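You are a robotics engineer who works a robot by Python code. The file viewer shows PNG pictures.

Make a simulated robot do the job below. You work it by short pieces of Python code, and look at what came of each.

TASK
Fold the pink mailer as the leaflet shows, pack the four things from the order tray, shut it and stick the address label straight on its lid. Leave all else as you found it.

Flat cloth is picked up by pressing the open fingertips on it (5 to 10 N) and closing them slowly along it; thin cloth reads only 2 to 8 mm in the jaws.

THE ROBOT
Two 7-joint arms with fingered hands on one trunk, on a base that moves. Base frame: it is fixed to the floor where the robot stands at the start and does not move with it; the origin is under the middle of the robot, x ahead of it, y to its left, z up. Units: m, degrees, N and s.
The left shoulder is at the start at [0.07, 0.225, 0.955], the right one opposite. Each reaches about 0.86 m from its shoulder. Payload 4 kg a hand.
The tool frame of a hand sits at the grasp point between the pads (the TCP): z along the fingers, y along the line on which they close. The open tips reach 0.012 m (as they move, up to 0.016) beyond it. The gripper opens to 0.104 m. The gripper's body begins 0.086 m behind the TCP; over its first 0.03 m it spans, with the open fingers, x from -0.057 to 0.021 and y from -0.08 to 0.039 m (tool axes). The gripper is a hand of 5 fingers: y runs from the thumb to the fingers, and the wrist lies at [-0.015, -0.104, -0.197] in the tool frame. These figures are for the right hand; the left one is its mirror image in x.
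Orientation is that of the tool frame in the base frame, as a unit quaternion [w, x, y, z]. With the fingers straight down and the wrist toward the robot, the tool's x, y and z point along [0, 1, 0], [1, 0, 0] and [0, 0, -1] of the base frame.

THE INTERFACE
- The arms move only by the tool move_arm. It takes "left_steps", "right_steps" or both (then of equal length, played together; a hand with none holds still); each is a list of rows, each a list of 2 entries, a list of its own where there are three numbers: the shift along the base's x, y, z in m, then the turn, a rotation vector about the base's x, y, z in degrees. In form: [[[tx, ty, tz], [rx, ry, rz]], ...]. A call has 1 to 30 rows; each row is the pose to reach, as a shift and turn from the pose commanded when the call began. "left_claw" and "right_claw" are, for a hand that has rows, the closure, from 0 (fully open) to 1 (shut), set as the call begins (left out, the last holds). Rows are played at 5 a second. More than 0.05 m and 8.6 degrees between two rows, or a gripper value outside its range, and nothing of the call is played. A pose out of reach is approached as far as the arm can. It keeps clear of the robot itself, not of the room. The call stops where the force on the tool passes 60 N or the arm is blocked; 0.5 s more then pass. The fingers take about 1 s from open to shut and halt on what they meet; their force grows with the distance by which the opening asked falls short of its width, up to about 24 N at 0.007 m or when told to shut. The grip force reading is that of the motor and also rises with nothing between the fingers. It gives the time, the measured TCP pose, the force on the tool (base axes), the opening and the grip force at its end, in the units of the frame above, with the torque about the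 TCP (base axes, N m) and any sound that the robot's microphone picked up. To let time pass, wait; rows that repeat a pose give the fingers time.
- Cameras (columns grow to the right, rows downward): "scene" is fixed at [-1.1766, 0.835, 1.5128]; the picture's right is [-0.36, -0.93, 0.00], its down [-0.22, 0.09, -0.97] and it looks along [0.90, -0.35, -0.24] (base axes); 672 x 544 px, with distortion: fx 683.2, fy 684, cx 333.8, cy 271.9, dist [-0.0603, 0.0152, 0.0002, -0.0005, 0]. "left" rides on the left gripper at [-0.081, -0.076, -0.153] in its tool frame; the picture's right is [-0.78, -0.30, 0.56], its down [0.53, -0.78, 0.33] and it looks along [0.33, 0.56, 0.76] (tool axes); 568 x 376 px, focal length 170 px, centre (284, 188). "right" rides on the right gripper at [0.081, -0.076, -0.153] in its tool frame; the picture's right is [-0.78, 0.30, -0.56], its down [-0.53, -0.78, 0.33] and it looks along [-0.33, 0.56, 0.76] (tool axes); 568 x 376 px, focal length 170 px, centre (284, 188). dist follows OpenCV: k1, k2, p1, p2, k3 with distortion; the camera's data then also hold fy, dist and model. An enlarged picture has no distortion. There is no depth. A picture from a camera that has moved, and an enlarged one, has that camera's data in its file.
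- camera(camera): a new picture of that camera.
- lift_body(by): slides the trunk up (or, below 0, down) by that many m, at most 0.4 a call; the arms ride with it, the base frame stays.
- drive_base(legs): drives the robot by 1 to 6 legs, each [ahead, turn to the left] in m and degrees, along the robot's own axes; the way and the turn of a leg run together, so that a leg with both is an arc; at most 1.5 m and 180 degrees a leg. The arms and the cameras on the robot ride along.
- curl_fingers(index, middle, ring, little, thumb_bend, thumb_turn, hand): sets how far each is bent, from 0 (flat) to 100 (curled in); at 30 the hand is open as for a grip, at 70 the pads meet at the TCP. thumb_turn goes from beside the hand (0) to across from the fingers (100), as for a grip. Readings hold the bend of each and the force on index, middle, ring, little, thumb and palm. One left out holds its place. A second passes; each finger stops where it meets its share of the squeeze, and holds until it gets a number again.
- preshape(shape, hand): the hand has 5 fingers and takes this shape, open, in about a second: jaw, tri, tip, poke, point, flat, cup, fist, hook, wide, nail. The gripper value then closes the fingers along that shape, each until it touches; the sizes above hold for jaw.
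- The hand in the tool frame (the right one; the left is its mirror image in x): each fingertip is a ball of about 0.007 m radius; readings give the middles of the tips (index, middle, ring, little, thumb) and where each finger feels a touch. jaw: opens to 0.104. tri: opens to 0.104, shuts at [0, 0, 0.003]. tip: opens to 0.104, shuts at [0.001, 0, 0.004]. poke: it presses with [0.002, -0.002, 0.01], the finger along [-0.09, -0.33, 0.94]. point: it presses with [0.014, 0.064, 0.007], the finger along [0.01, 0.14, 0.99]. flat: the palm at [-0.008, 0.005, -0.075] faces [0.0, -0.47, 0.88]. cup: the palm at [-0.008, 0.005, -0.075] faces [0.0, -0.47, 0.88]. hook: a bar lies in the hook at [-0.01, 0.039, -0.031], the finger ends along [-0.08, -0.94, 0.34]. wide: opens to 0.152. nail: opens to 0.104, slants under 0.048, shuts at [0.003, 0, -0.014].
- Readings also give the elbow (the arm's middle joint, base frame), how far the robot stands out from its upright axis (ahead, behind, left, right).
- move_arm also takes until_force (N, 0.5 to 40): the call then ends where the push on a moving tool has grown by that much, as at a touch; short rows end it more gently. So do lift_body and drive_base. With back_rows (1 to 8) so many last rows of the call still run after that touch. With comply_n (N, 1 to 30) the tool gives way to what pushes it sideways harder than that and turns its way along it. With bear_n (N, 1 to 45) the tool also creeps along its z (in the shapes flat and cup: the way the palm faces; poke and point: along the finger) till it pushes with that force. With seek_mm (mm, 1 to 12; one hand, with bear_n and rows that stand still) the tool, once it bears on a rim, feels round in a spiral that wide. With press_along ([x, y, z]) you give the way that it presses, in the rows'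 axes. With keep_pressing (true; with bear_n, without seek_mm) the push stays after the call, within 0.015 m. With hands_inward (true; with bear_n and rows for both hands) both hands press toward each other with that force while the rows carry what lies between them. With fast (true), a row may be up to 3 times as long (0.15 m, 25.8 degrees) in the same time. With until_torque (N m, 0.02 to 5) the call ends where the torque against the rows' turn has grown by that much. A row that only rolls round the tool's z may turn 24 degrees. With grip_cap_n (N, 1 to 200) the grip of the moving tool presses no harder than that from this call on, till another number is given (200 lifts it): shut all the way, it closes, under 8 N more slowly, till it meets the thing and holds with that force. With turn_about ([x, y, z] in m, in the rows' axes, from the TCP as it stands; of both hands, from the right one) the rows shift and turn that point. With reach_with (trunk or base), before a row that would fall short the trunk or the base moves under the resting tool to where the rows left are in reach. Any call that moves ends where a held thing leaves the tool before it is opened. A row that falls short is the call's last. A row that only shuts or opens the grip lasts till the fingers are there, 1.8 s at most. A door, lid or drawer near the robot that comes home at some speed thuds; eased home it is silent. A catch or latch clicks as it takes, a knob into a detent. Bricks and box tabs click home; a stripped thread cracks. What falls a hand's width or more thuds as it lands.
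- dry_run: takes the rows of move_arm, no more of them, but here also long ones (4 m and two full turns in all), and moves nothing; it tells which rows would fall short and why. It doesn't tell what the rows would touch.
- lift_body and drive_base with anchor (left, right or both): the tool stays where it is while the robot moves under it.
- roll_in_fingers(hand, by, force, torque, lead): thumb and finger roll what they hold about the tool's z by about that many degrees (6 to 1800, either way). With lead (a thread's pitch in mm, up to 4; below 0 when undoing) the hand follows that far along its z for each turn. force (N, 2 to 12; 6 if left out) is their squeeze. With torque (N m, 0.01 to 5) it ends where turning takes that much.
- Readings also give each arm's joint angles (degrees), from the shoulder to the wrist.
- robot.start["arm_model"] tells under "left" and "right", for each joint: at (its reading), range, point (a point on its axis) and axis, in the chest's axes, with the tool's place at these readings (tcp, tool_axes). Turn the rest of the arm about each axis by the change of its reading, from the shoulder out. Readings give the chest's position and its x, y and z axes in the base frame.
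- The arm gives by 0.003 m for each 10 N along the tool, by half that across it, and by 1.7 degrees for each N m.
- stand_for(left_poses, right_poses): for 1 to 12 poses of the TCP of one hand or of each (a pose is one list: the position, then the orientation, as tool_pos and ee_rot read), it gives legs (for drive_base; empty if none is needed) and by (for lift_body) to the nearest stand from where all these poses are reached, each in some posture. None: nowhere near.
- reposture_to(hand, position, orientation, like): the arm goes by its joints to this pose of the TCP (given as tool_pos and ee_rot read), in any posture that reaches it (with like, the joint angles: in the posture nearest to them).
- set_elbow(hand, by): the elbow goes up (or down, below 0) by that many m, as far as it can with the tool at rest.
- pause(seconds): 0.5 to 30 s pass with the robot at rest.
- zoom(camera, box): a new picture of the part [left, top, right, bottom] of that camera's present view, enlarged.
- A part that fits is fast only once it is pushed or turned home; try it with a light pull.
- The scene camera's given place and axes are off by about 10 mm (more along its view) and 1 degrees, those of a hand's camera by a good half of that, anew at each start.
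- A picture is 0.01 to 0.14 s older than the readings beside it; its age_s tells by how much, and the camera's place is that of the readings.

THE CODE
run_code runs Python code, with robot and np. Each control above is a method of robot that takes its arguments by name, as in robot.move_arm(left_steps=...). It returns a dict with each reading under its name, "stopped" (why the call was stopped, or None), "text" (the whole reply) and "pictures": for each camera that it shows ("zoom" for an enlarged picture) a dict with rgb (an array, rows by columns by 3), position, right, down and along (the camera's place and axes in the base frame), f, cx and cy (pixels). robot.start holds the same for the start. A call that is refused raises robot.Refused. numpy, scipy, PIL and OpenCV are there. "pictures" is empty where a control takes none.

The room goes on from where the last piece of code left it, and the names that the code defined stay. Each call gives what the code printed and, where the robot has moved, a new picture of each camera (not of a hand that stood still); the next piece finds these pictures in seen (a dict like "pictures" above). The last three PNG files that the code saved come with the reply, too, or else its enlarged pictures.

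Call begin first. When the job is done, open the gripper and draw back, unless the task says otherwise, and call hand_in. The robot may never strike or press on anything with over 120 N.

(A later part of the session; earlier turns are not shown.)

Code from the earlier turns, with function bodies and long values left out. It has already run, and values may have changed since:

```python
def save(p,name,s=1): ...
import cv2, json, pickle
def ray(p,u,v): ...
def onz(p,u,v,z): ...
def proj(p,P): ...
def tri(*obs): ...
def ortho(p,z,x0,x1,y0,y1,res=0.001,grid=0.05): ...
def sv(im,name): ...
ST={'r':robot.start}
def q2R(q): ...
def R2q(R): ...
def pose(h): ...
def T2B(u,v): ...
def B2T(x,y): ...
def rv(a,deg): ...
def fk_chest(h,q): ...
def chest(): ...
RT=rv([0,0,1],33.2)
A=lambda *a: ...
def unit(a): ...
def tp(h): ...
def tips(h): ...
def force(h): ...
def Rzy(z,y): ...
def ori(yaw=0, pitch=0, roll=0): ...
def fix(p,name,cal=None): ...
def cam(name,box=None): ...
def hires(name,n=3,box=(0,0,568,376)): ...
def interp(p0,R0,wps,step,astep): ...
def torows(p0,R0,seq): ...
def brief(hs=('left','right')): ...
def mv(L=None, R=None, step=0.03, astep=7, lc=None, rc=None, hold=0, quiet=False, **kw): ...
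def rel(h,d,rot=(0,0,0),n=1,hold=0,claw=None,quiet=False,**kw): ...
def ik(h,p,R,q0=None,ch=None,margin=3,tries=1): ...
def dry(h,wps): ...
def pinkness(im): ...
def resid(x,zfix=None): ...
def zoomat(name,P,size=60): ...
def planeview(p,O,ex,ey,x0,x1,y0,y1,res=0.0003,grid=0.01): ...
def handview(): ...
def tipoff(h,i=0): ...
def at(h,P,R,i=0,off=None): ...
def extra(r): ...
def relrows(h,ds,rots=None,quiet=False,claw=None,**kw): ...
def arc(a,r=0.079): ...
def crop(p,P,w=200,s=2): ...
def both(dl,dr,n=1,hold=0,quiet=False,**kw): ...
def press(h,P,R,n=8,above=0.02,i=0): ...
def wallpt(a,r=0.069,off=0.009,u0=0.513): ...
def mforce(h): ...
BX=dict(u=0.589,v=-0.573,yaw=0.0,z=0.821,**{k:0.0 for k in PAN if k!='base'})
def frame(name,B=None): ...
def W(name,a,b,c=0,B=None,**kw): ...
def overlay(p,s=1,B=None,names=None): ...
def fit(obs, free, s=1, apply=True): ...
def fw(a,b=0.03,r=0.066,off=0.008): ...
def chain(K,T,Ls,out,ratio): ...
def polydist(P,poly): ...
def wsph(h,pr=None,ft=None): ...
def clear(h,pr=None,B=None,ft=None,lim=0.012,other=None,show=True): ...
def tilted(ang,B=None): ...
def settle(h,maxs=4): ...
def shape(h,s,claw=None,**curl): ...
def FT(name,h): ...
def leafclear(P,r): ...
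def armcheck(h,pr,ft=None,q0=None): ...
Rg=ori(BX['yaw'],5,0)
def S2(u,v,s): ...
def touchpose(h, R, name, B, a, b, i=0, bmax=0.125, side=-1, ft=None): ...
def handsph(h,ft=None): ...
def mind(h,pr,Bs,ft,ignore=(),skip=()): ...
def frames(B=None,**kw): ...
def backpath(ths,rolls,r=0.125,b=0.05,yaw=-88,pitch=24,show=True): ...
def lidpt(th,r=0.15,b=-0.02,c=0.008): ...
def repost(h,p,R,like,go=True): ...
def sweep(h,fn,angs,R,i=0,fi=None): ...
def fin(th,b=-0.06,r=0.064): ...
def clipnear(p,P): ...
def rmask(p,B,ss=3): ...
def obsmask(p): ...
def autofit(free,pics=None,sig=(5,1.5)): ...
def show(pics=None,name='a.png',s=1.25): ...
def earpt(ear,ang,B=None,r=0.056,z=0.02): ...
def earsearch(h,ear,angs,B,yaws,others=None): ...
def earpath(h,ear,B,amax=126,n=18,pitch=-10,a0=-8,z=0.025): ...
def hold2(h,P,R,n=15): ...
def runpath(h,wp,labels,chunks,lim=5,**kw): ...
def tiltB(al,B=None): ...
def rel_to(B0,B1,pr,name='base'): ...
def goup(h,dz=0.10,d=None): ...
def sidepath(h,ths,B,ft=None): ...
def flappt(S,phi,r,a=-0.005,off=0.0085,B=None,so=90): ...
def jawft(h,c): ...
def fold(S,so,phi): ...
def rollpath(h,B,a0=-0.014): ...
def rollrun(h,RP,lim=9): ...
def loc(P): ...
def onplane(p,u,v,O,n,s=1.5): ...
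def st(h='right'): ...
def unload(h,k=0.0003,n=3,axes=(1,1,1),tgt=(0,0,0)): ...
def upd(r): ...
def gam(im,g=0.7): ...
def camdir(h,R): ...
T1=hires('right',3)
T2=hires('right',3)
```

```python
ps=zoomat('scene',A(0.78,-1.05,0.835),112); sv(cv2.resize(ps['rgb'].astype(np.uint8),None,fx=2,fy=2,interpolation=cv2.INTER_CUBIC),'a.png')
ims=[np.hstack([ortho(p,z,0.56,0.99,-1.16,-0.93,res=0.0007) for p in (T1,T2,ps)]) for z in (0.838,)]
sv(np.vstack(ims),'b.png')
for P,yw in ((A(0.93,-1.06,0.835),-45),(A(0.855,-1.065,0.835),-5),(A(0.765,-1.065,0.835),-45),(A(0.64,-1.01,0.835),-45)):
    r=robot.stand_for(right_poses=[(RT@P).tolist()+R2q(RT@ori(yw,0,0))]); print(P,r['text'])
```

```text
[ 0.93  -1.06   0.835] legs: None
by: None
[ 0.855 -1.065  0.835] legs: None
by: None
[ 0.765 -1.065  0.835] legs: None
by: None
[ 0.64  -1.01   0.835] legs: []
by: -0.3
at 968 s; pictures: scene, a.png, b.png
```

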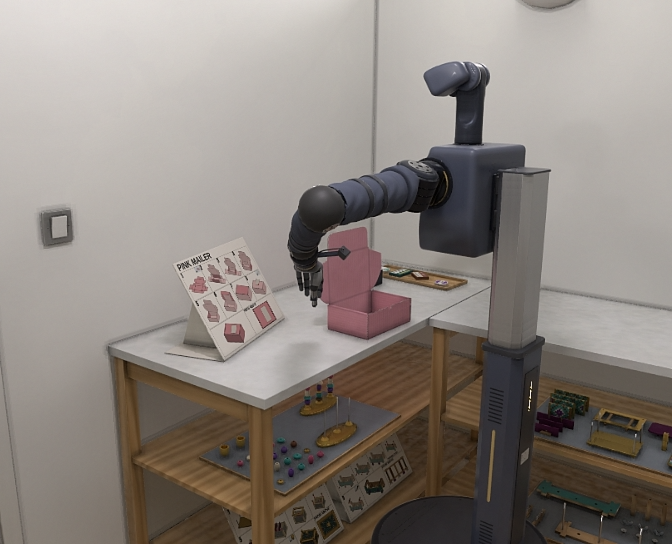

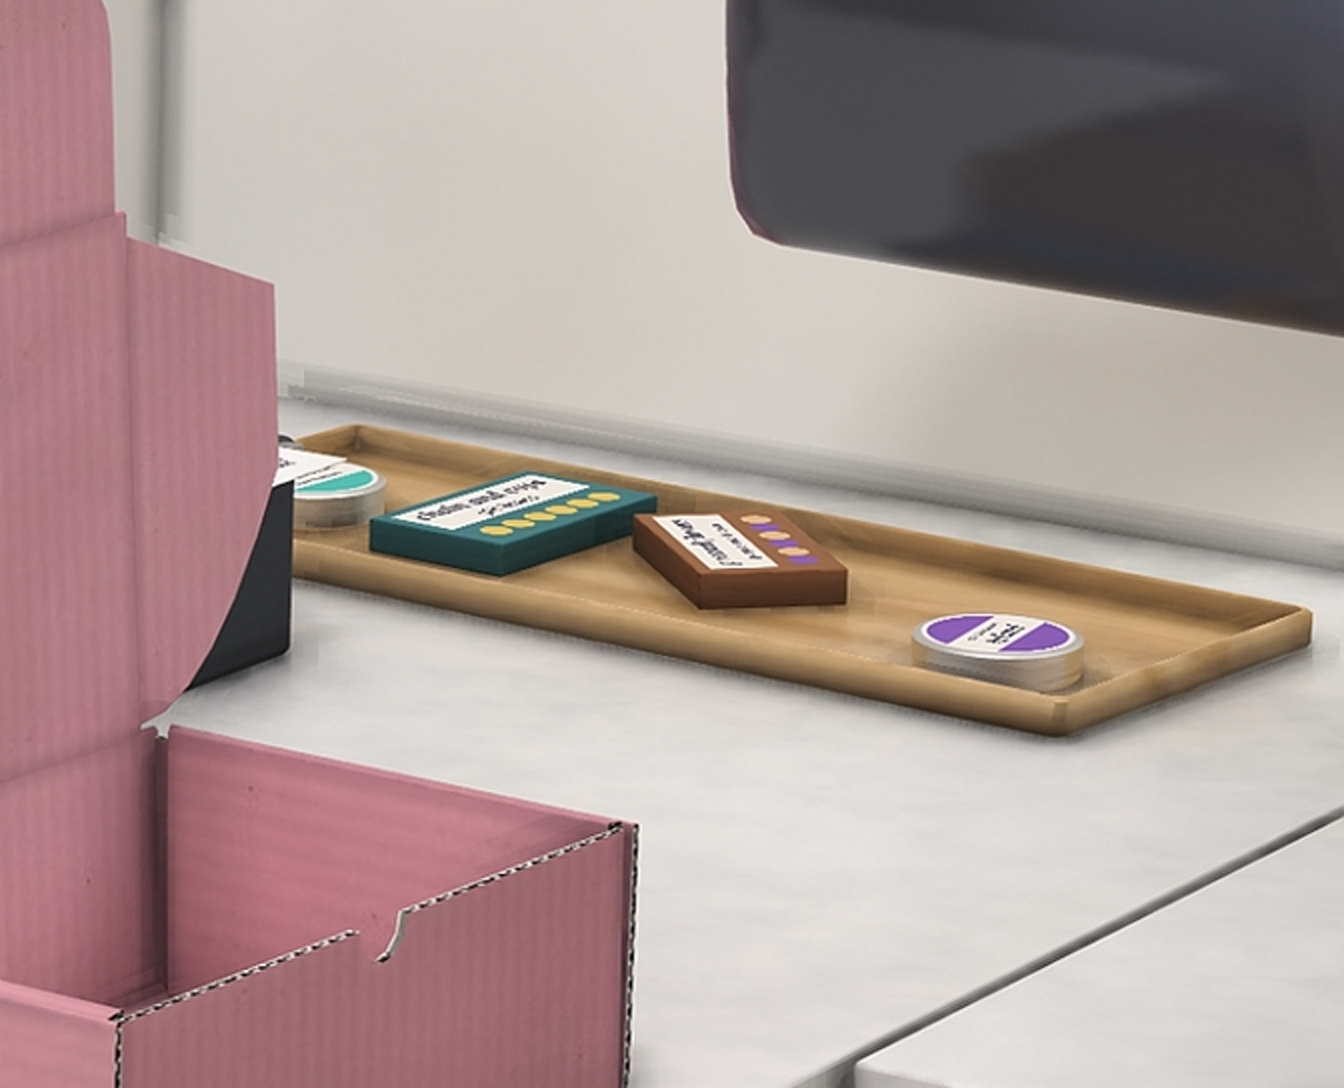

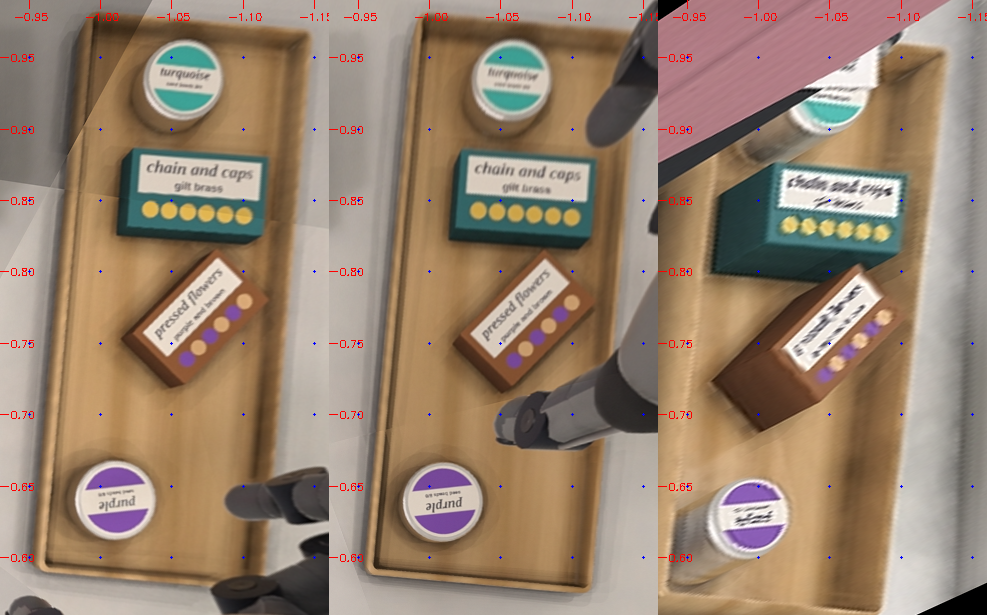

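```python
TRAY0=dict(T1=T1,T2=T2)
# tray rim corners (outer, top) from the near view
for z in (0.832,):
    print([np.round(onz(T2,*uv,z),4) for uv in ((597,977),(871,1017),(768,463))],[np.round(onz(T1,*uv,z),4) for uv in ((787,720),(520,231),(700,255))])
p,R=tp('left'); mv(L=[(p+A(-0.03,0.03,0.10),R)],R=[(A(0.56,-0.98,1.05),ori(-4,0,0))],step=0.025,quiet=True)
upd(robot.lift_body(by=-0.12)); brief()
shape('right','jaw',claw=0.65)
Rt=ori(-4.3,0,0)
armcheck('right',(A(0.583,-1.025,0.833),Rt)); armcheck('right',(A(0.283,-1.0,0.833),Rt))
mv(R=[(A(0.583,-1.025,0.87),Rt)],step=0.02,hold=1)
T3=hires('right',3); sv(ortho(T3,0.832,0.5,0.75,-1.18,-0.90,res=0.0003,grid=0.02),'b.png')
```

```text
[array([ 0.5906, -0.9623,  0.832 ]), array([ 0.5782, -1.1161,  0.832 ]), array([ 0.9832, -0.9969,  0.832 ])] [array([ 0.5937, -0.963 ,  0.832 ]), array([ 0.9849, -1.0002,  0.832 ]), array([ 0.9719, -1.1502,  0.832 ])]
L p [ 0.5183 -0.0502  0.9824] z [ 0.09 -0.16 -0.98] y [ 0.49 -0.85  0.18] F [-0.4  0.5  0.1] ff [0.0, 0.0, 0.0, 0.0, 0.0, 0.0] w 0.0351 q [-47  61  47 139  99 -61 -33]
R p [ 0.5597 -0.9805  0.9291] z [-0.   -0.01 -1.  ] y [ 1.   -0.06 -0.  ] F [-0.4 -0.  -0.8] ff [0.0, 0.1, 0.0, 0.0, 0.1, 0.0] w 0.0744 q [-24  67  37  83  81 -63 -23]
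r ik 0.0000 [  0  67   5  58  90 -52 -40] elbow [ 0.24 -0.84  1.08] wrist [ 0.48 -1.03  1.03] leaf 0.706 0.774 forearm z 0.160
r ik 0.0000 [-45  35  71  83  85 -75 -60] elbow [ 0.04 -0.73  1.02] wrist [ 0.18 -1.01  1.03] leaf 0.858 0.882 forearm z 0.148
R p [ 0.5833 -1.0267  0.8709] z [-0. -0. -1.] y [ 1.   -0.07 -0.  ] F [0.8 0.1 0.2] ff [0.0, 0.0, 0.1, 0.1, 0.0, 0.0] w 0.0371 q [ -3  68  12  63  87 -57 -36]
at 979 s; pictures: scene, right, left, b.png
```

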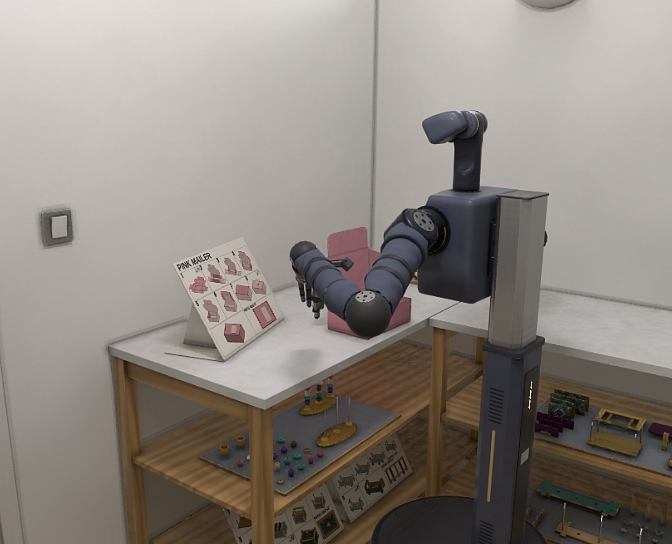

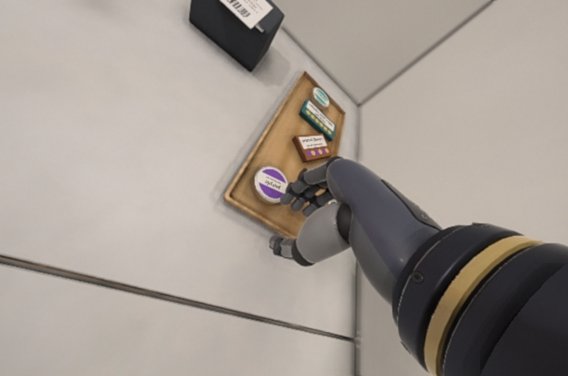

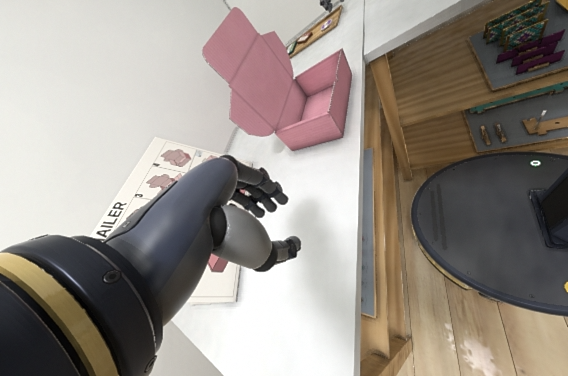

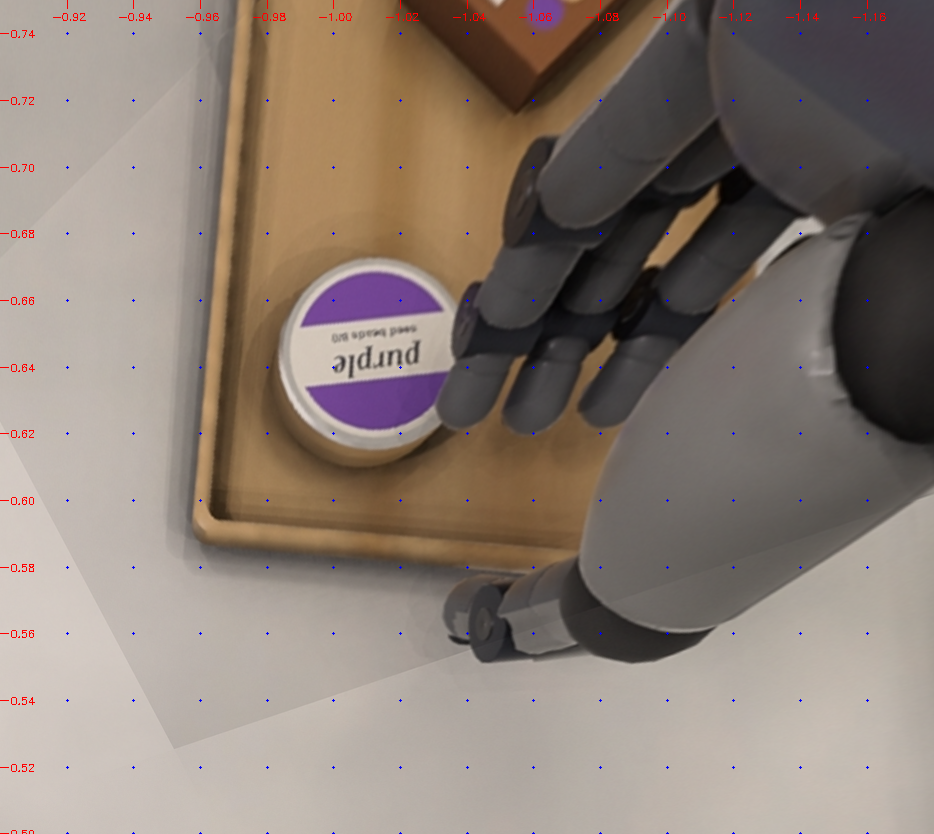

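```python
mv(R=[(A(0.585,-1.04,0.845),Rt)],step=0.01,hold=3,rc=0.82); settle('right')
rel('right',[0,0,-0.016],n=8,until_force=2); print(tips('right'))
rel('right',[0,0,0.0007],hold=1,quiet=True)
rel('right',[0,0,0],claw=1,hold=5,grip_cap_n=8); TRAYGRIP=tp('right')
du=rv([0,0,1],-4.3)@A(1,0,0)
rel('right',-0.015*du,n=8,until_force=4)
T4=hires('right',3); sv(ortho(T4,0.832,0.5,0.75,-1.18,-0.90,res=0.0003,grid=0.02),'b.png')
```

```text
R p [ 0.5844 -1.0408  0.8451] z [-0.  0. -1.] y [ 1.   -0.08 -0.  ] F [0.2 0.3 0. ] ff [0.0, 0.0, 0.0, 0.1, 0.0, 0.0] w 0.0176 q [  5  65   7  55  87 -56 -42]
STOPPED stopped in row 6 (right hand): the force on the tool changed by as much as was asked; the commanded pose now lies on the row's line, as far along as the tool got
R p [ 0.5844 -1.0389  0.8367] z [-0.  0. -1.] y [ 1.   -0.08 -0.  ] F [0.5 0.6 0.1] ff [0.3, 0.0, 0.0, 0.1, 0.0, 0.0] w 0.0186 q [  6  64   7  54  86 -56 -43]
[[ 0.601  -1.0341  0.8327]
 [ 0.5999 -1.0513  0.8332]
 [ 0.5992 -1.0676  0.8361]
 [ 0.6    -1.0832  0.8484]
 [ 0.5679 -1.0372  0.8339]]
R p [ 0.5833 -1.0391  0.8356] z [-0.  0. -1.] y [ 1.   -0.08 -0.  ] F [0.8 0.8 0.5] ff [4.3, 2.5, 1.7, 0.0, 7.6, 0.0] w 0.0001 q [  6  64   7  54  86 -56 -43]
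R p [ 0.5694 -1.0381  0.8367] z [ 0.  0. -1.] y [ 1.   -0.08  0.  ] F [0.3 0.4 0.3] ff [4.8, 2.6, 1.3, 0.1, 7.3, 0.0] w 0.0001 q [ -1  65  12  57  88 -55 -42]
at 987 s; pictures: scene, right, b.png
```

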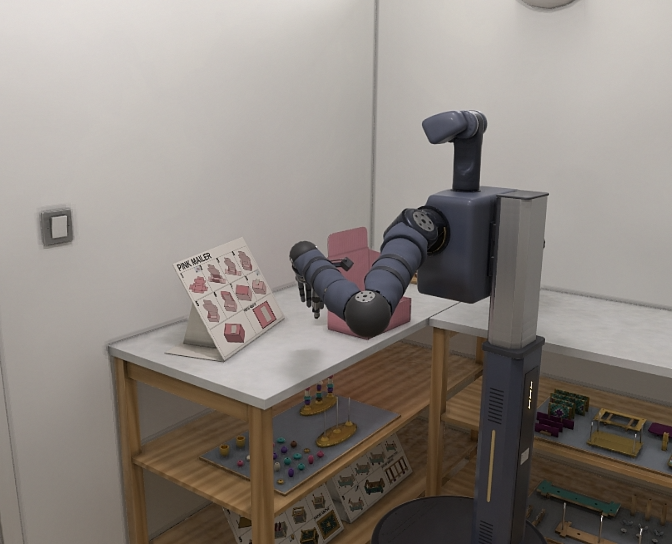

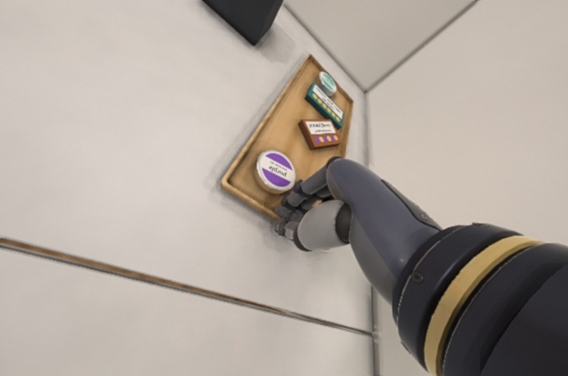

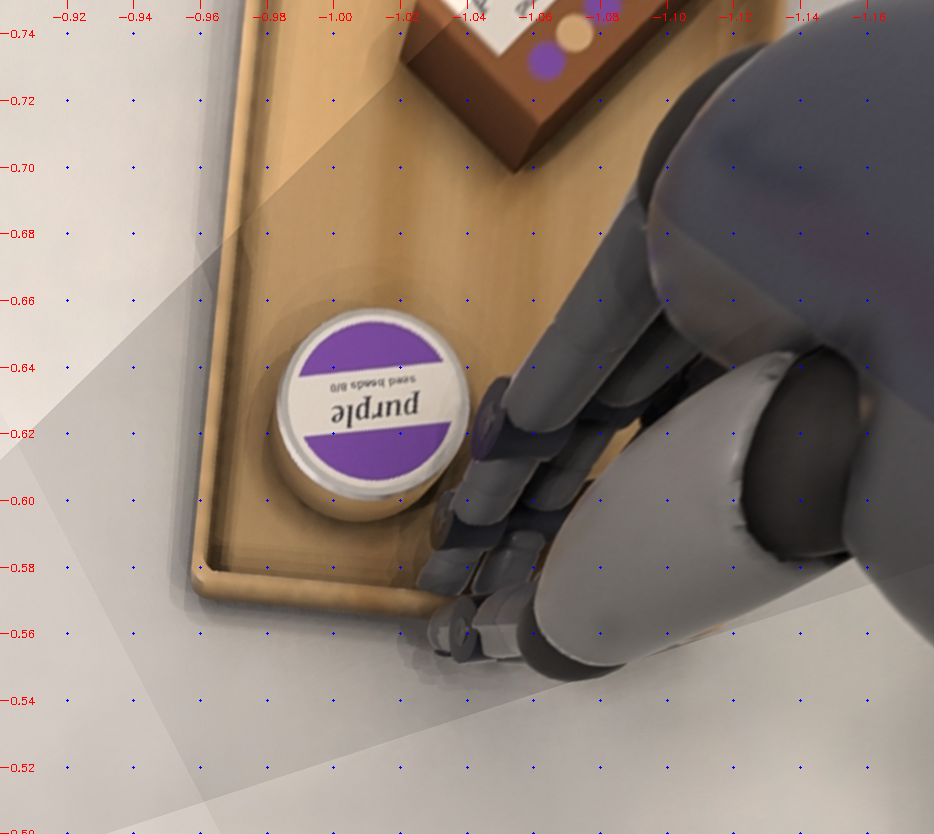

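```python
p0,R0=TRAYGRIP
mv(R=[(p0-0.03*du+A(0,0,0.003),R0),(p0-0.13*du+A(0,0,0.003),R0)],step=0.005,until_force=5)
mv(R=[(p0-0.30*du+A(0,0,0.003),R0)],step=0.005,until_force=5)
if not ST['r']['stopped']:
    mv(R=[(p0-0.30*du+A(0,0,0.0005),R0)],step=0.002,hold=1); TRAYGRIP2=tp('right')
T4=hires('right',3); sv(ortho(T4,0.838,0.2,0.75,-1.18,-0.88,res=0.0005,grid=0.02),'b.png')
```

```text
R p [ 0.4537 -1.029   0.8377] z [-0.  0. -1.] y [ 1.   -0.08 -0.  ] F [ 0.   0.2 -0.7] ff [4.3, 2.6, 0.6, 0.0, 7.2, 0.1] w 0.0001 q [-36  57  46  73  89 -59 -45]
STOPPED stopped in row 2 (right hand): the force on the tool changed by as much as was asked; the commanded pose now lies on the row's line, as far along as the tool got
R p [ 0.3035 -1.0155  0.8425] z [ 0.  0. -1.] y [ 1.   -0.08  0.  ] F [-0.3  0.2  2.8] ff [0.0, 0.0, 0.0, 0.1, 5.5, 0.0] w 0.0001 q [-48  40  68  80  90 -70 -58]
at 1000 s; pictures: scene, right, b.png
```

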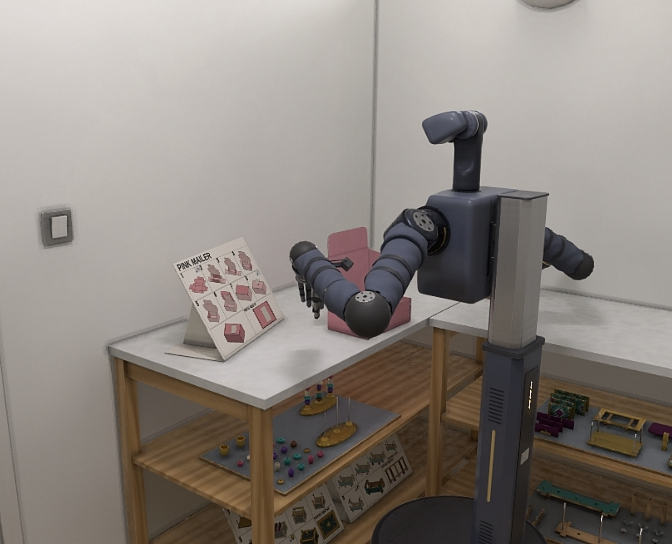

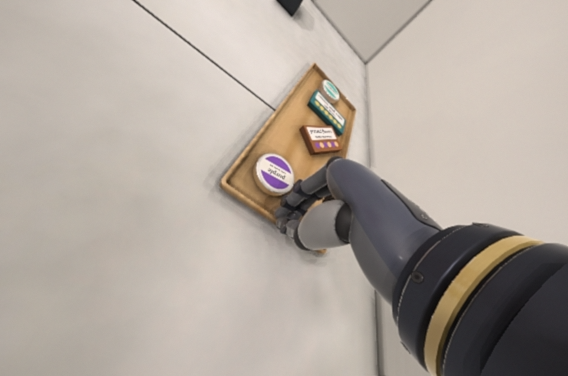

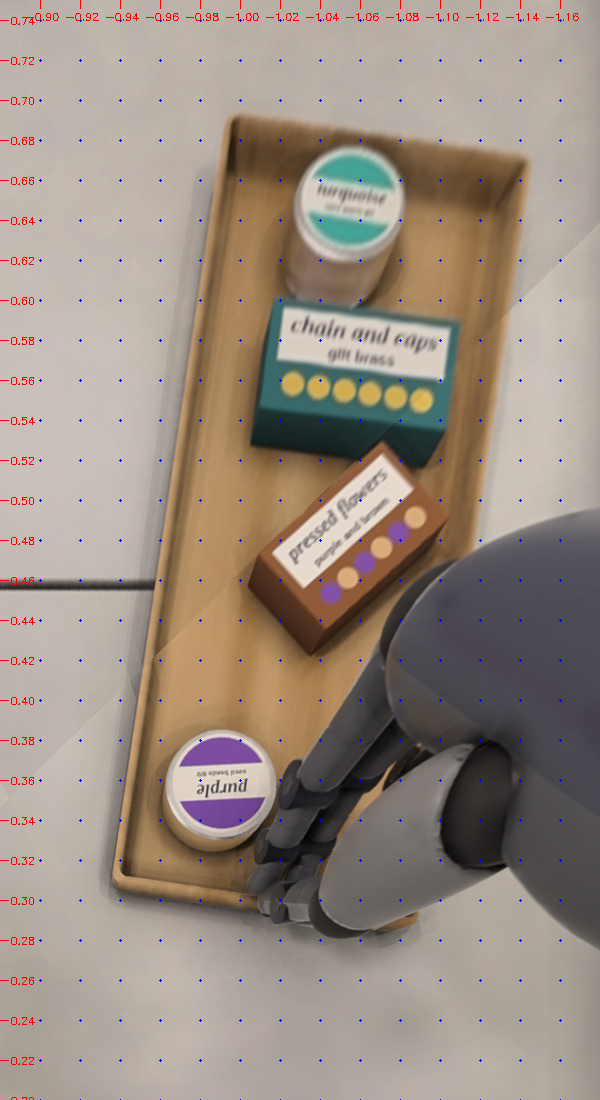

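```python
rel('right',[0,0,0.004],n=2,claw=0.8,hold=2,quiet=True)
goup('right',0.08)
shape('right','tip',claw=0.2)
mv(R=[(A(0.42,-0.97,0.95),ori(-70,0,0))],step=0.025,hold=1)
T5=hires('right',3); print(T5['position'])
mv(R=[(A(0.42,-1.02,0.95),ori(-20,5,0))],step=0.025,hold=1)
T6=hires('right',3); print(T6['position'])
sv(np.hstack([ortho(T,0.838,0.27,0.72,-1.18,-0.90,res=0.0004,grid=0.02) for T in (T5,T6)]),'b.png')
```

```text
R p [ 0.4208 -0.9692  0.9494] z [ 0. -0. -1.] y [ 0.34 -0.94  0.  ] F [-0.9 -0.6 -0.2] ff [0.0, 0.1, 0.0, 0.1, 0.0, 0.0] w 0.0855 q [-36  46  58 117  34 -91  47]
[ 0.4738 -0.8658  1.1075]
R p [ 0.4207 -1.0202  0.9511] z [ 0.08 -0.03 -1.  ] y [ 0.94 -0.34  0.09] F [-0.7 -0.9  0. ] ff [0.0, 0.1, 0.0, 0.0, 0.0, 0.0] w 0.0855 q [-40  48  69  94  74 -71 -22]
[ 0.3616 -0.9091  1.1022]
at 1015 s; pictures: scene, right, b.png
```

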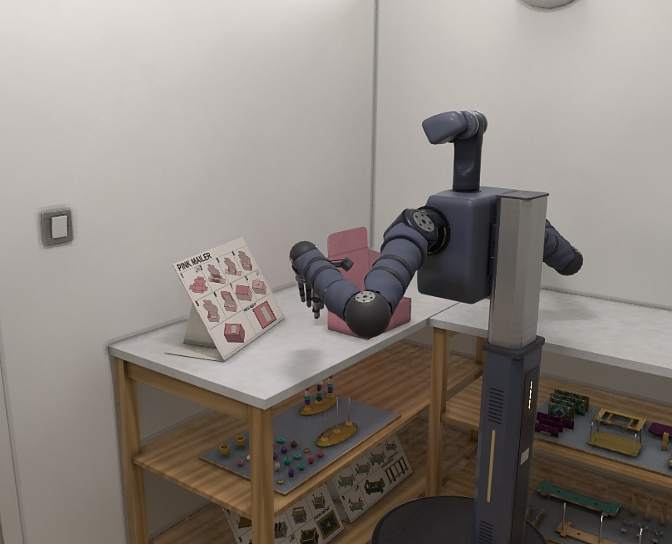

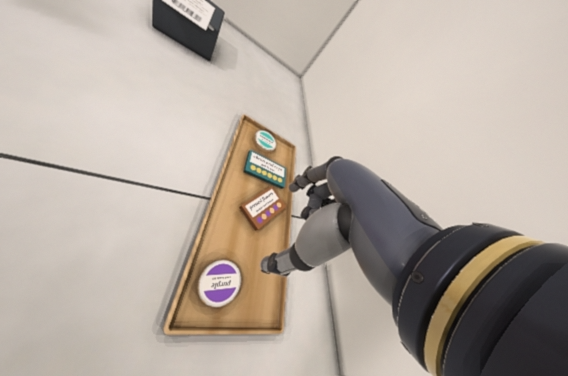

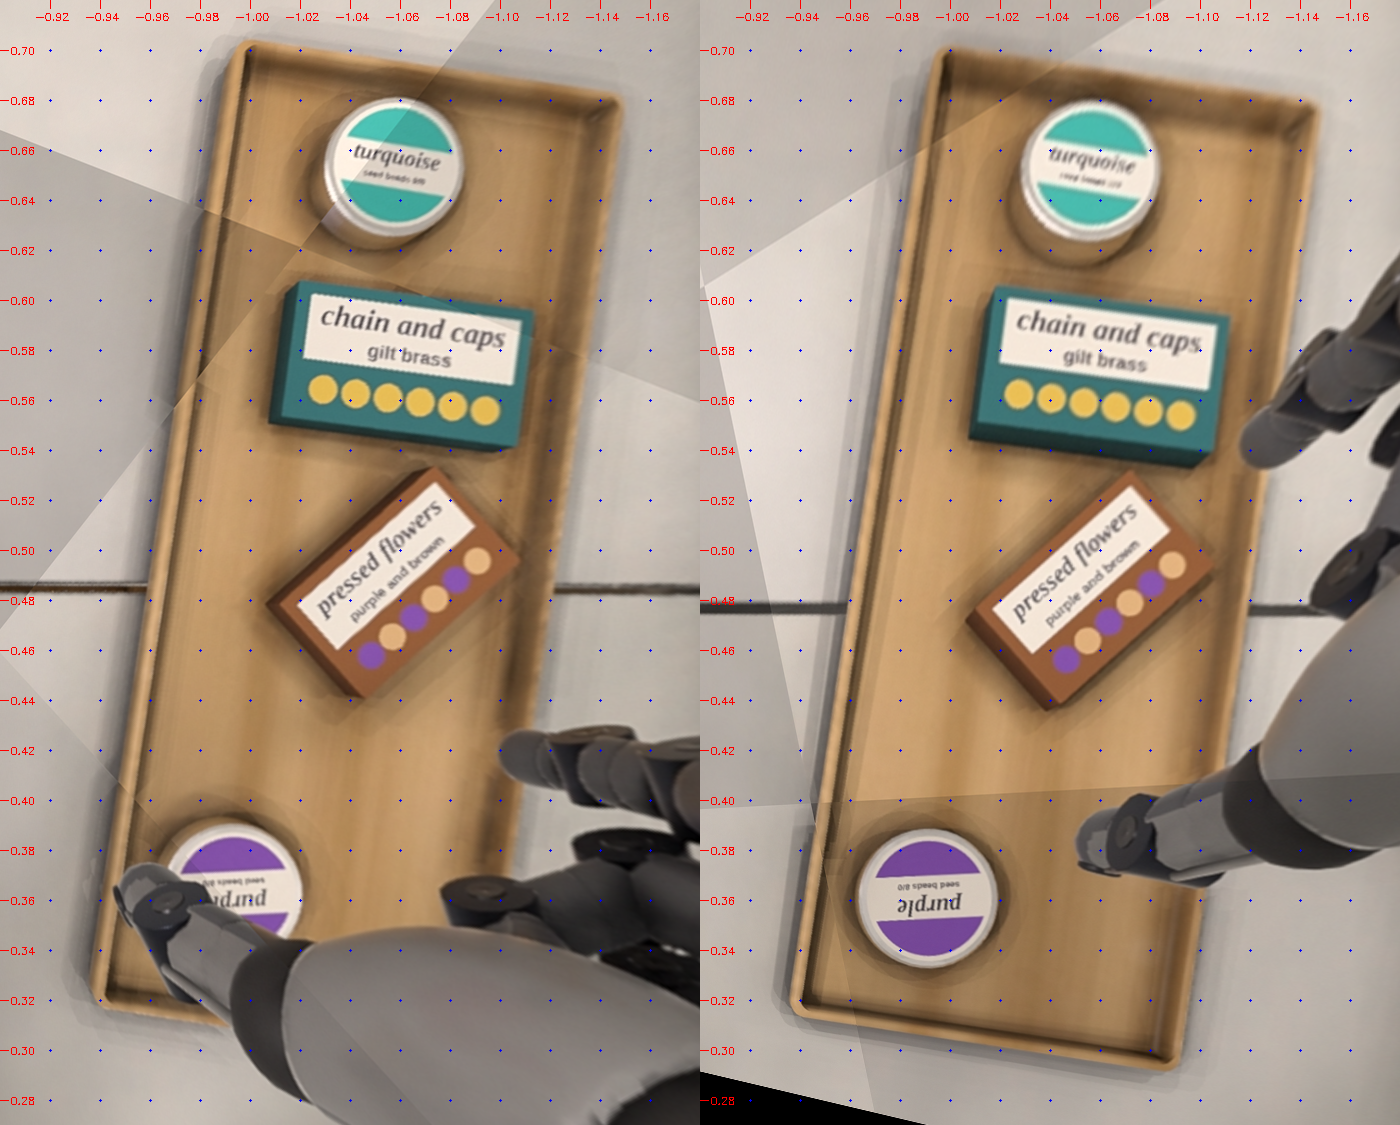

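```python
IT={'brown':(A(0.4865,-1.0585),41.5,0.050),'green':(A(0.5735,-1.062),-7.5,0.054),'turq':(A(0.653,-1.057),-45,0.055),'purple':(A(0.362,-0.992),-10,0.055)}
def elb(): print('elbows',[np.round(B2T(np.array(ST['r'][h+'_elbow'])),3) if callable(B2T) else None for h in ('left','right')],'chest z',ST['r']['chest position'][2])
p,R=tp('left'); p2,R2=tp('right'); mv(L=[(p+A(0.02,0.05,0.08),R)],R=[(p2+A(0,0,0.08),R2)],step=0.025,quiet=True)
upd(robot.lift_body(by=-0.08)); elb()
shape('right','tri',claw=0.34); print(ST['r']['right_width'],ST['r']['right_fingertips'])
P,yw,w=IT['brown']; Rg=ori(yw,0,0)
armcheck('right',(A(*P,0.837),Rg))
mv(R=[(A(*P,0.90),Rg),(A(*P,0.862),Rg)],step=0.02,hold=2); elb()
def look_grip(h,z=0.838,r=0.08,name='b.png'):
    p,R=tp(h); pic=zoomat(h,A(p[0],p[1],z),190); im=ortho(pic,z,p[0]-r,p[0]+r,p[1]-r,p[1]+r,res=0.00025,grid=0.02)
    for t in tips(h)[[0,1,4]]: cv2.circle(im,(int((p[1]+r-t[1])/0.00025),int((p[0]+r-t[0])/0.00025)),28,(0,255,0),1)
    sv(im,name)
look_grip('right')
```

```text
Traceback (most recent call last):
  File "code140", line 4, in <module>
    upd(robot.lift_body(by=-0.08)); elb()
                                    ~~~^^
  File "code140", line 2, in elb
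    def elb(): print('elbows',[np.round(B2T(np.array(ST['r'][h+'_elbow'])),3) if callable(B2T) else None for h in ('left','right')],'chest z',ST['r']['chest position'][2])
                                        ~~~^^^^^^^^^^^^^^^^^^^^^^^^^^^^^^^
TypeError: B2T() missing 1 required positional argument: 'y'
at 1018 s; pictures: scene, left
```

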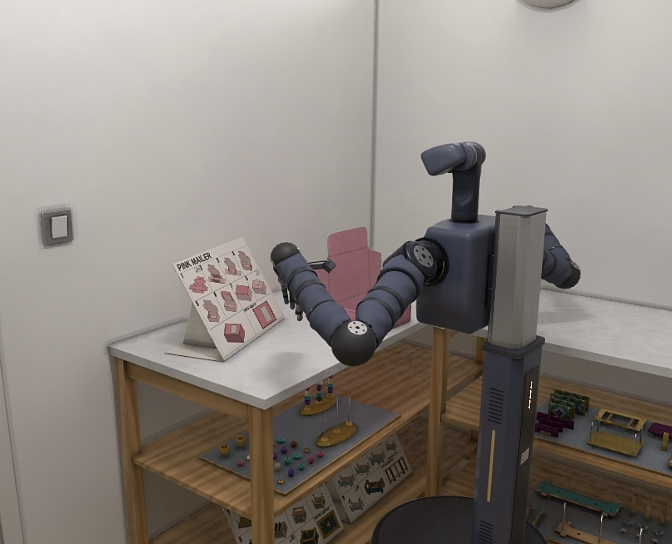

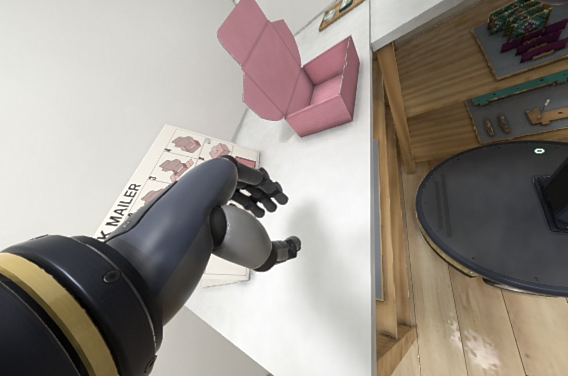

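```python
def elb(): print('elbows',[np.round(RT.T@np.array(ST['r'][h+'_elbow']),3) for h in ('left','right')],'chest z',ST['r']['chest position'][2])
elb(); brief()
shape('right','tri',claw=0.34); print(ST['r']['right_width'],ST['r']['right_fingertips'])
P,yw,w=IT['brown']; Rg=ori(yw,0,0)
armcheck('right',(A(*P,0.837),Rg))
mv(R=[(A(*P,0.93),Rg)],step=0.02,hold=1); elb()
def look_grip(h,z=0.838,r=0.08,name='b.png'):
    p,R=tp(h); pic=zoomat(h,A(p[0],p[1],z),190); im=ortho(pic,z,p[0]-r,p[0]+r,p[1]-r,p[1]+r,res=0.00025,grid=0.02)
    for t in tips(h)[[0,1,4]]: cv2.circle(im,(int((p[1]+r-t[1])/0.00025),int((p[0]+r-t[0])/0.00025)),28,(0,255,0),1)
    sv(im,name)
if (RT.T@np.array(ST['r']['right_elbow']))[2]>0.98:
    mv(R=[(A(*P,0.875),Rg)],step=0.02,hold=2); elb()
look_grip('right')
```

```text
elbows [array([0.216, 0.224, 1.033]), array([ 0.104, -0.808,  0.992])] chest z 1.126
L p [ 0.5389 -0.0023  0.984 ] z [ 0.09 -0.16 -0.98] y [ 0.49 -0.85  0.18] F [0.3 0.3 0.4] ff [0.0, 0.1, 0.0, 0.0, 0.0, 0.0] w 0.0351 q [-42  66  62 131 113 -75 -33]
R p [ 0.422  -1.021   0.9483] z [ 0.08 -0.03 -1.  ] y [ 0.94 -0.34  0.09] F [0.1 0.4 0.9] ff [0.0, 0.0, 0.0, 0.0, 0.0, 0.0] w 0.0855 q [-43  54  79  95  76 -79 -17]
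0.0692 [[0.0077, 0.0427, 0.004], [-0.0082, 0.0418, 0.0042], [-0.0251, -0.0067, -0.0552], [-0.0372, -0.0087, -0.0613], [0.0003, -0.0414, 0.0039]]
r ik 0.0001 [  39   74  -20   23  103  -95 -103] elbow [ 0.29 -0.86  1.06] wrist [ 0.42 -1.14  1.03] leaf 0.773 0.766 forearm z 0.164
R p [ 0.4845 -1.0599  0.9325] z [ 0. -0. -1.] y [0.74 0.67 0.  ] F [-0.5 -0.2  0.5] ff [0.1, 0.0, 0.0, 0.1, 0.1, 0.0] w 0.0692 q [ -51  100   29   29  150  -92 -103]
elbows [array([0.216, 0.226, 1.03 ]), array([ 0.278, -0.866,  1.153])] chest z 1.126
R p [ 0.4852 -1.0595  0.8734] z [ 0. -0. -1.] y [ 0.75  0.66 -0.  ] F [ 0.4 -0.3 -0.4] ff [0.0, 0.0, 0.0, 0.1, 0.1, 0.1] w 0.0692 q [ -68  100   29   29  163  -86 -109]
elbows [array([0.216, 0.226, 1.03 ]), array([ 0.284, -0.863,  1.135])] chest z 1.126
at 1026 s; pictures: scene, right, b.png
```

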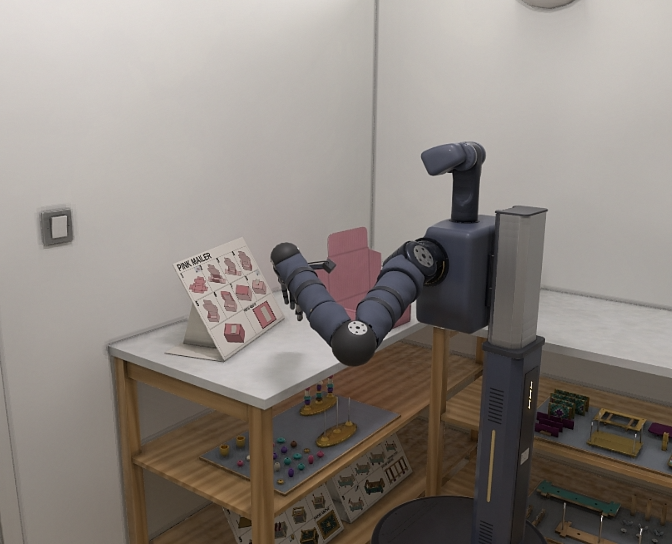

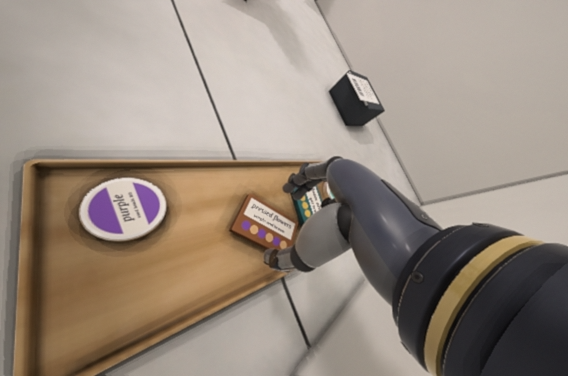

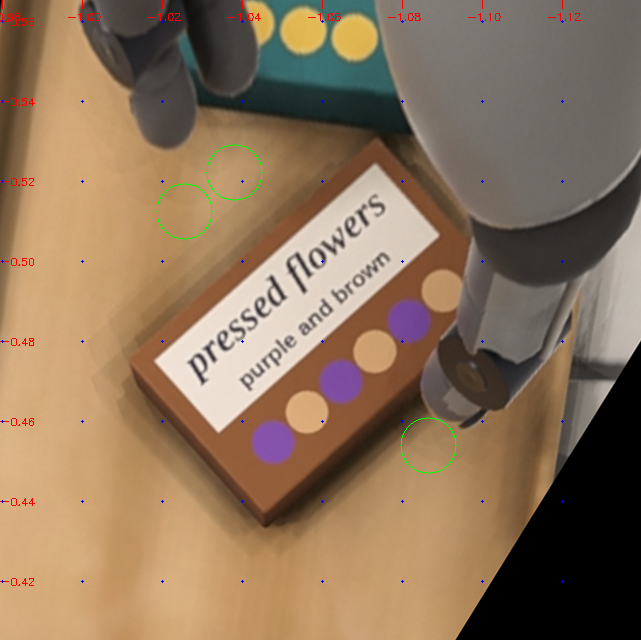

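```python
r=upd(robot.set_elbow(hand='right',by=-0.07)); extra(r); brief(['right']); elb()
def pick(h,P,R,cap=6,zt=0.838):
    mv(**{h[0].upper():[(A(*P,0.858),R)]},step=0.01,hold=1,quiet=True)
    r=mv(**{h[0].upper():[(A(*P,zt-0.003),R)]},step=0.003,until_force=2,quiet=True)
    p,_=tp(h); print('down to',np.round(p,4))
    if p[2]>zt+0.004: print('too high'); return False
    mv(**{h[0].upper():[(A(*P,max(zt,p[2]+0.001)),R)]},step=0.003,hold=1,quiet=True)
    rel(h,[0,0,0],claw=1,hold=6,grip_cap_n=cap,quiet=True); settle(h); brief([h])
    p,_=tp(h); r=mv(**{h[0].upper():[(p+A(0,0,0.02),R),(p+A(0,0,0.05),R)]},step=0.008,hold=1)
    return True
ok=pick('right',P+A(-0.001,-0.0005),Rg)
```

```text
>> right hand out of reach, approached as far as the arm can: row 1
R p [ 0.485  -1.0595  0.8732] z [ 0. -0. -1.] y [ 0.75  0.66 -0.  ] F [ 0.7  0.3 -0.2] ff [0.0, 0.1, 0.0, 0.0, 0.0, 0.0] w 0.0692 q [ -68  100   29   29  163  -86 -109]
elbows [array([0.216, 0.226, 1.03 ]), array([ 0.284, -0.863,  1.135])] chest z 1.126
  >> right hand out of reach, approached as far as the arm can: row 2 (row 2: joint 1, 5 at its end (1 is at the shoulder); short by 0.009 m and 0.0 degrees)
  >> right hand out of reach, approached as far as the arm can: row 4 (row 4: joint 1, 5 at its end (1 is at the shoulder); short by 0.004 m and 0.0 degrees)
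down to [ 0.4856 -1.0544  0.8584]
too high
at 1028 s; pictures: scene, right
```

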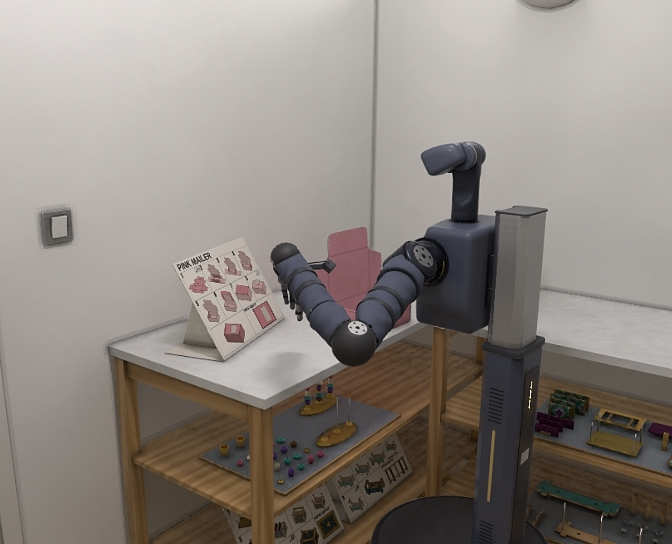

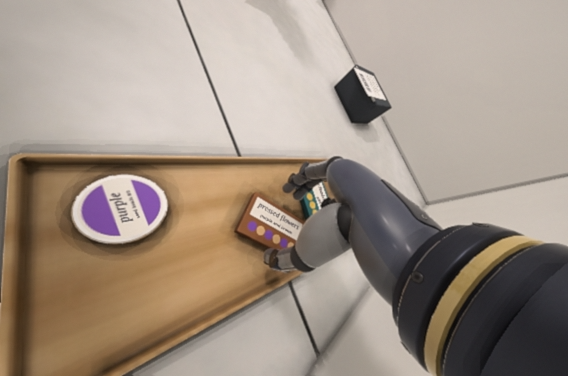

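```python
mv(R=[(A(0.485,-1.05,0.93),Rg),(A(0.48,-0.98,0.98),Rg)],step=0.02,hold=1)
p,R=tp('right')
repost('right',p,R,[35,74,-20,60,103,-90,-90],go=False)
```

```text
R p [ 0.4794 -0.9795  0.9788] z [ 0.  0. -1.] y [0.75 0.66 0.  ] F [-0.1 -0.4  0.2] ff [0.0, 0.0, 0.0, 0.0, 0.0, 0.0] w 0.0692 q [ -21   76   53   68  102 -104  -70]
[ 26. 109. -46.  68. 151. -77. -89.] [([0.48, -0.98, 0.98], 0.148), ([0.51, -0.96, 0.98], 0.151), ([0.53, -0.94, 0.98], 0.153), ([0.55, -0.93, 0.99], 0.154), ([0.55, -0.93, 0.99], 0.154), ([0.54, -0.93, 0.98], 0.153), ([0.53, -0.94, 0.98], 0.151), ([0.51, -0.96, 0.98], 0.15), ([0.48, -0.98, 0.98], 0.147)]
at 1031 s; pictures: scene, right
```

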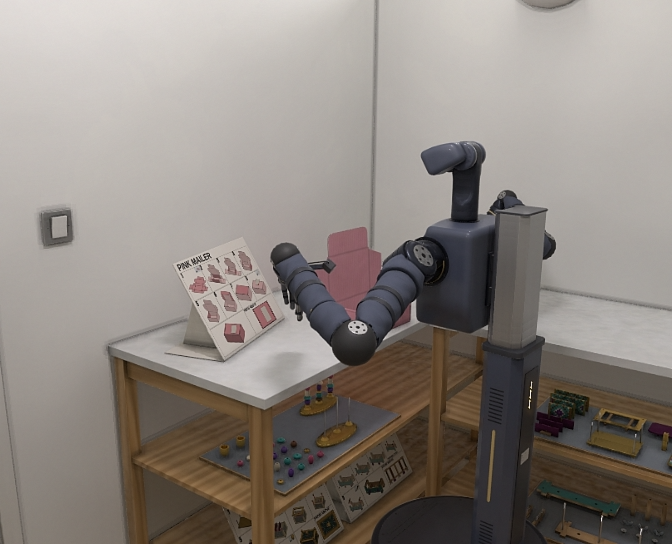

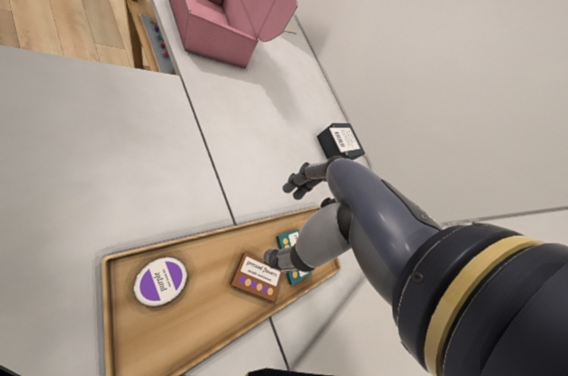

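```python
wps=[(A(0.48,-0.99,0.875),Rg),(A(*P,0.865),Rg),(A(*P,0.838),Rg)]
r=dry('right',wps)
if 'every row' in r['text']:
    mv(R=wps[:2],step=0.015,hold=1); elb()
    ok=pick('right',P+A(-0.001,-0.0005),Rg)
```

```text
every row is in reach
right fingertips at the last pose, as now bent (base frame): [[0.991, -0.576, 0.836], [1.007, -0.58, 0.835], [1.01, -0.632, 0.894], [1.021, -0.637, 0.901], [0.977, -0.659, 0.837]]
R p [ 0.4884 -1.0583  0.8658] z [ 0.  0. -1.] y [0.74 0.67 0.  ] F [-0.  -1.2  0.4] ff [0.0, 0.1, 0.0, 0.0, 0.0, 0.1] w 0.0692 q [  40   75  -14   25   97  -99 -100]
elbows [array([0.22 , 0.226, 1.033]), array([ 0.29 , -0.859,  1.069])] chest z 1.1257
down to [ 0.484  -1.0586  0.8357]
R p [ 0.4843 -1.0601  0.8371] z [-0.01 -0.   -1.  ] y [ 0.74  0.67 -0.  ] F [-0.3 -1.6  0.2] ff [2.9, 3.0, 0.0, 0.0, 5.9, 0.1] w 0.0471 q [  39   73  -13   22   96  -97 -104]
R p [ 0.4825 -1.0588  0.8883] z [-0.    0.01 -1.  ] y [0.75 0.66 0.  ] F [ 0.4 -0.1 -0.8] ff [2.8, 2.9, 0.0, 0.0, 5.7, 0.0] w 0.0471 q [  35   78  -10   30  100 -100  -97]
at 1043 s; pictures: scene, right
```

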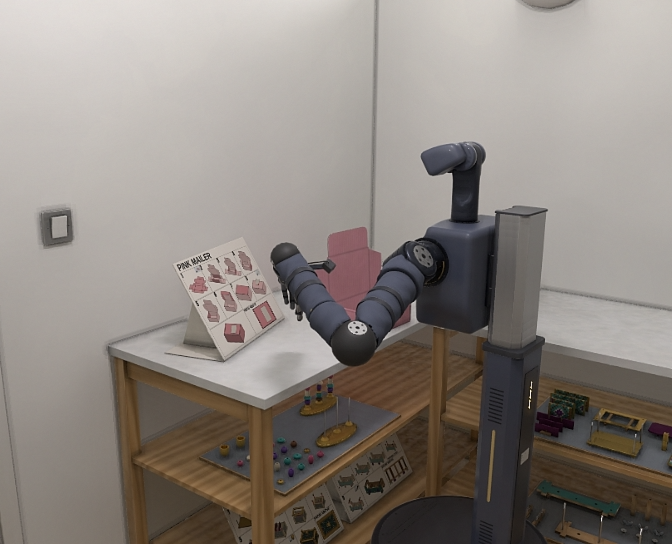

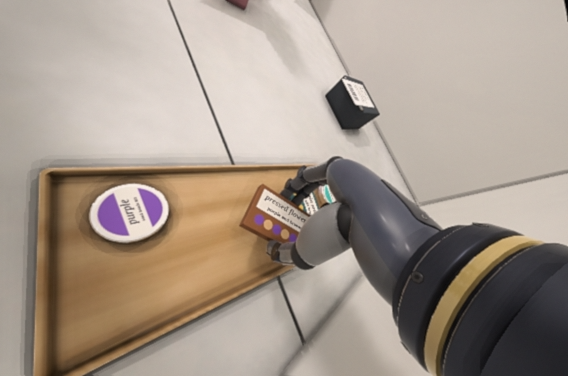

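```python
Rpl=ori(90+BX['yaw'],0,0)
Q=W('base',0.002,0.042,0)
ftopen=np.array([[0.0077,0.040,0.004],[-0.0082,0.040,0.0042],[-0.0251,-0.0067,-0.0552],[-0.0372,-0.0087,-0.0613],[0.0003,-0.040,0.0039]])
for z in (0.97,0.90,0.835):
    clear('right',(A(Q[0],Q[1],z),Rpl),ft=ftopen,lim=0.025); armcheck('right',(A(Q[0],Q[1],z),Rpl))
wps=[(A(0.49,-0.92,0.92),ori(45,0,0)),(A(0.54,-0.68,0.95),ori(70,0,0)),(A(Q[0]-0.01,-0.52,0.95),Rpl),(A(Q[0],Q[1],0.95),Rpl),(A(Q[0],Q[1],0.835),Rpl)]
r=dry('right',wps)
```

```text
r 
r ik 0.0000 [-52 144  51 114 142 -36 -47] elbow [ 0.45 -0.73  1.28] wrist [ 0.61 -0.5   1.17] leaf 0.284 0.368 forearm z 0.297
r spL/middle_tip:15 spL/middle:15 siL/middle_tip:15 siL/middle:15 spL/index:17 spL/index_tip:17 siL/index:17 siL/index_tip:17 soL/middle_tip:20 soL/middle:20 soL/index:22 soL/index_tip:22 beL/middle_tip:25 beL/middle:25
r ik 0.0001 [-63 144  51 115 131 -30 -44] elbow [ 0.48 -0.74  1.24] wrist [ 0.61 -0.5   1.1 ] leaf 0.254 0.339 forearm z 0.227
r base/thumb_tip:2 base/index_tip:2 base/middle_tip:2 table/middle_tip:4 table/thumb_tip:4 table/index_tip:4 siL/middle:9 siL/middle_tip:12 siL/index:12 beL/middle:13 siL/index_tip:14 feL/index:15 soL/middle:15 base/middle:17 feL/middle:17 feL/index_tip:17 beL/middle_tip:17 base/index:18 soL/middle_tip:18 soL/index:18 feL/middle_tip:19 spL/middle:19 beL/index:20 soL/index_tip:20 beL/index_tip:21 lid/palm:22 spL/index:22 base/thumb:23 lid/wrist:24
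r ik 0.0294 [-63 144  40 118 136 -17 -55] elbow [ 0.48 -0.74  1.24] wrist [ 0.59 -0.52  1.04] leaf 0.231 0.346 forearm z 0.174
every row is in reach
right fingertips at the last pose, as now bent (base frame): [[0.699, 0.025, 0.83], [0.714, 0.034, 0.83], [0.746, 0.012, 0.9], [0.756, 0.018, 0.906], [0.739, -0.025, 0.831]]
at 1043 s; pictures: scene
```

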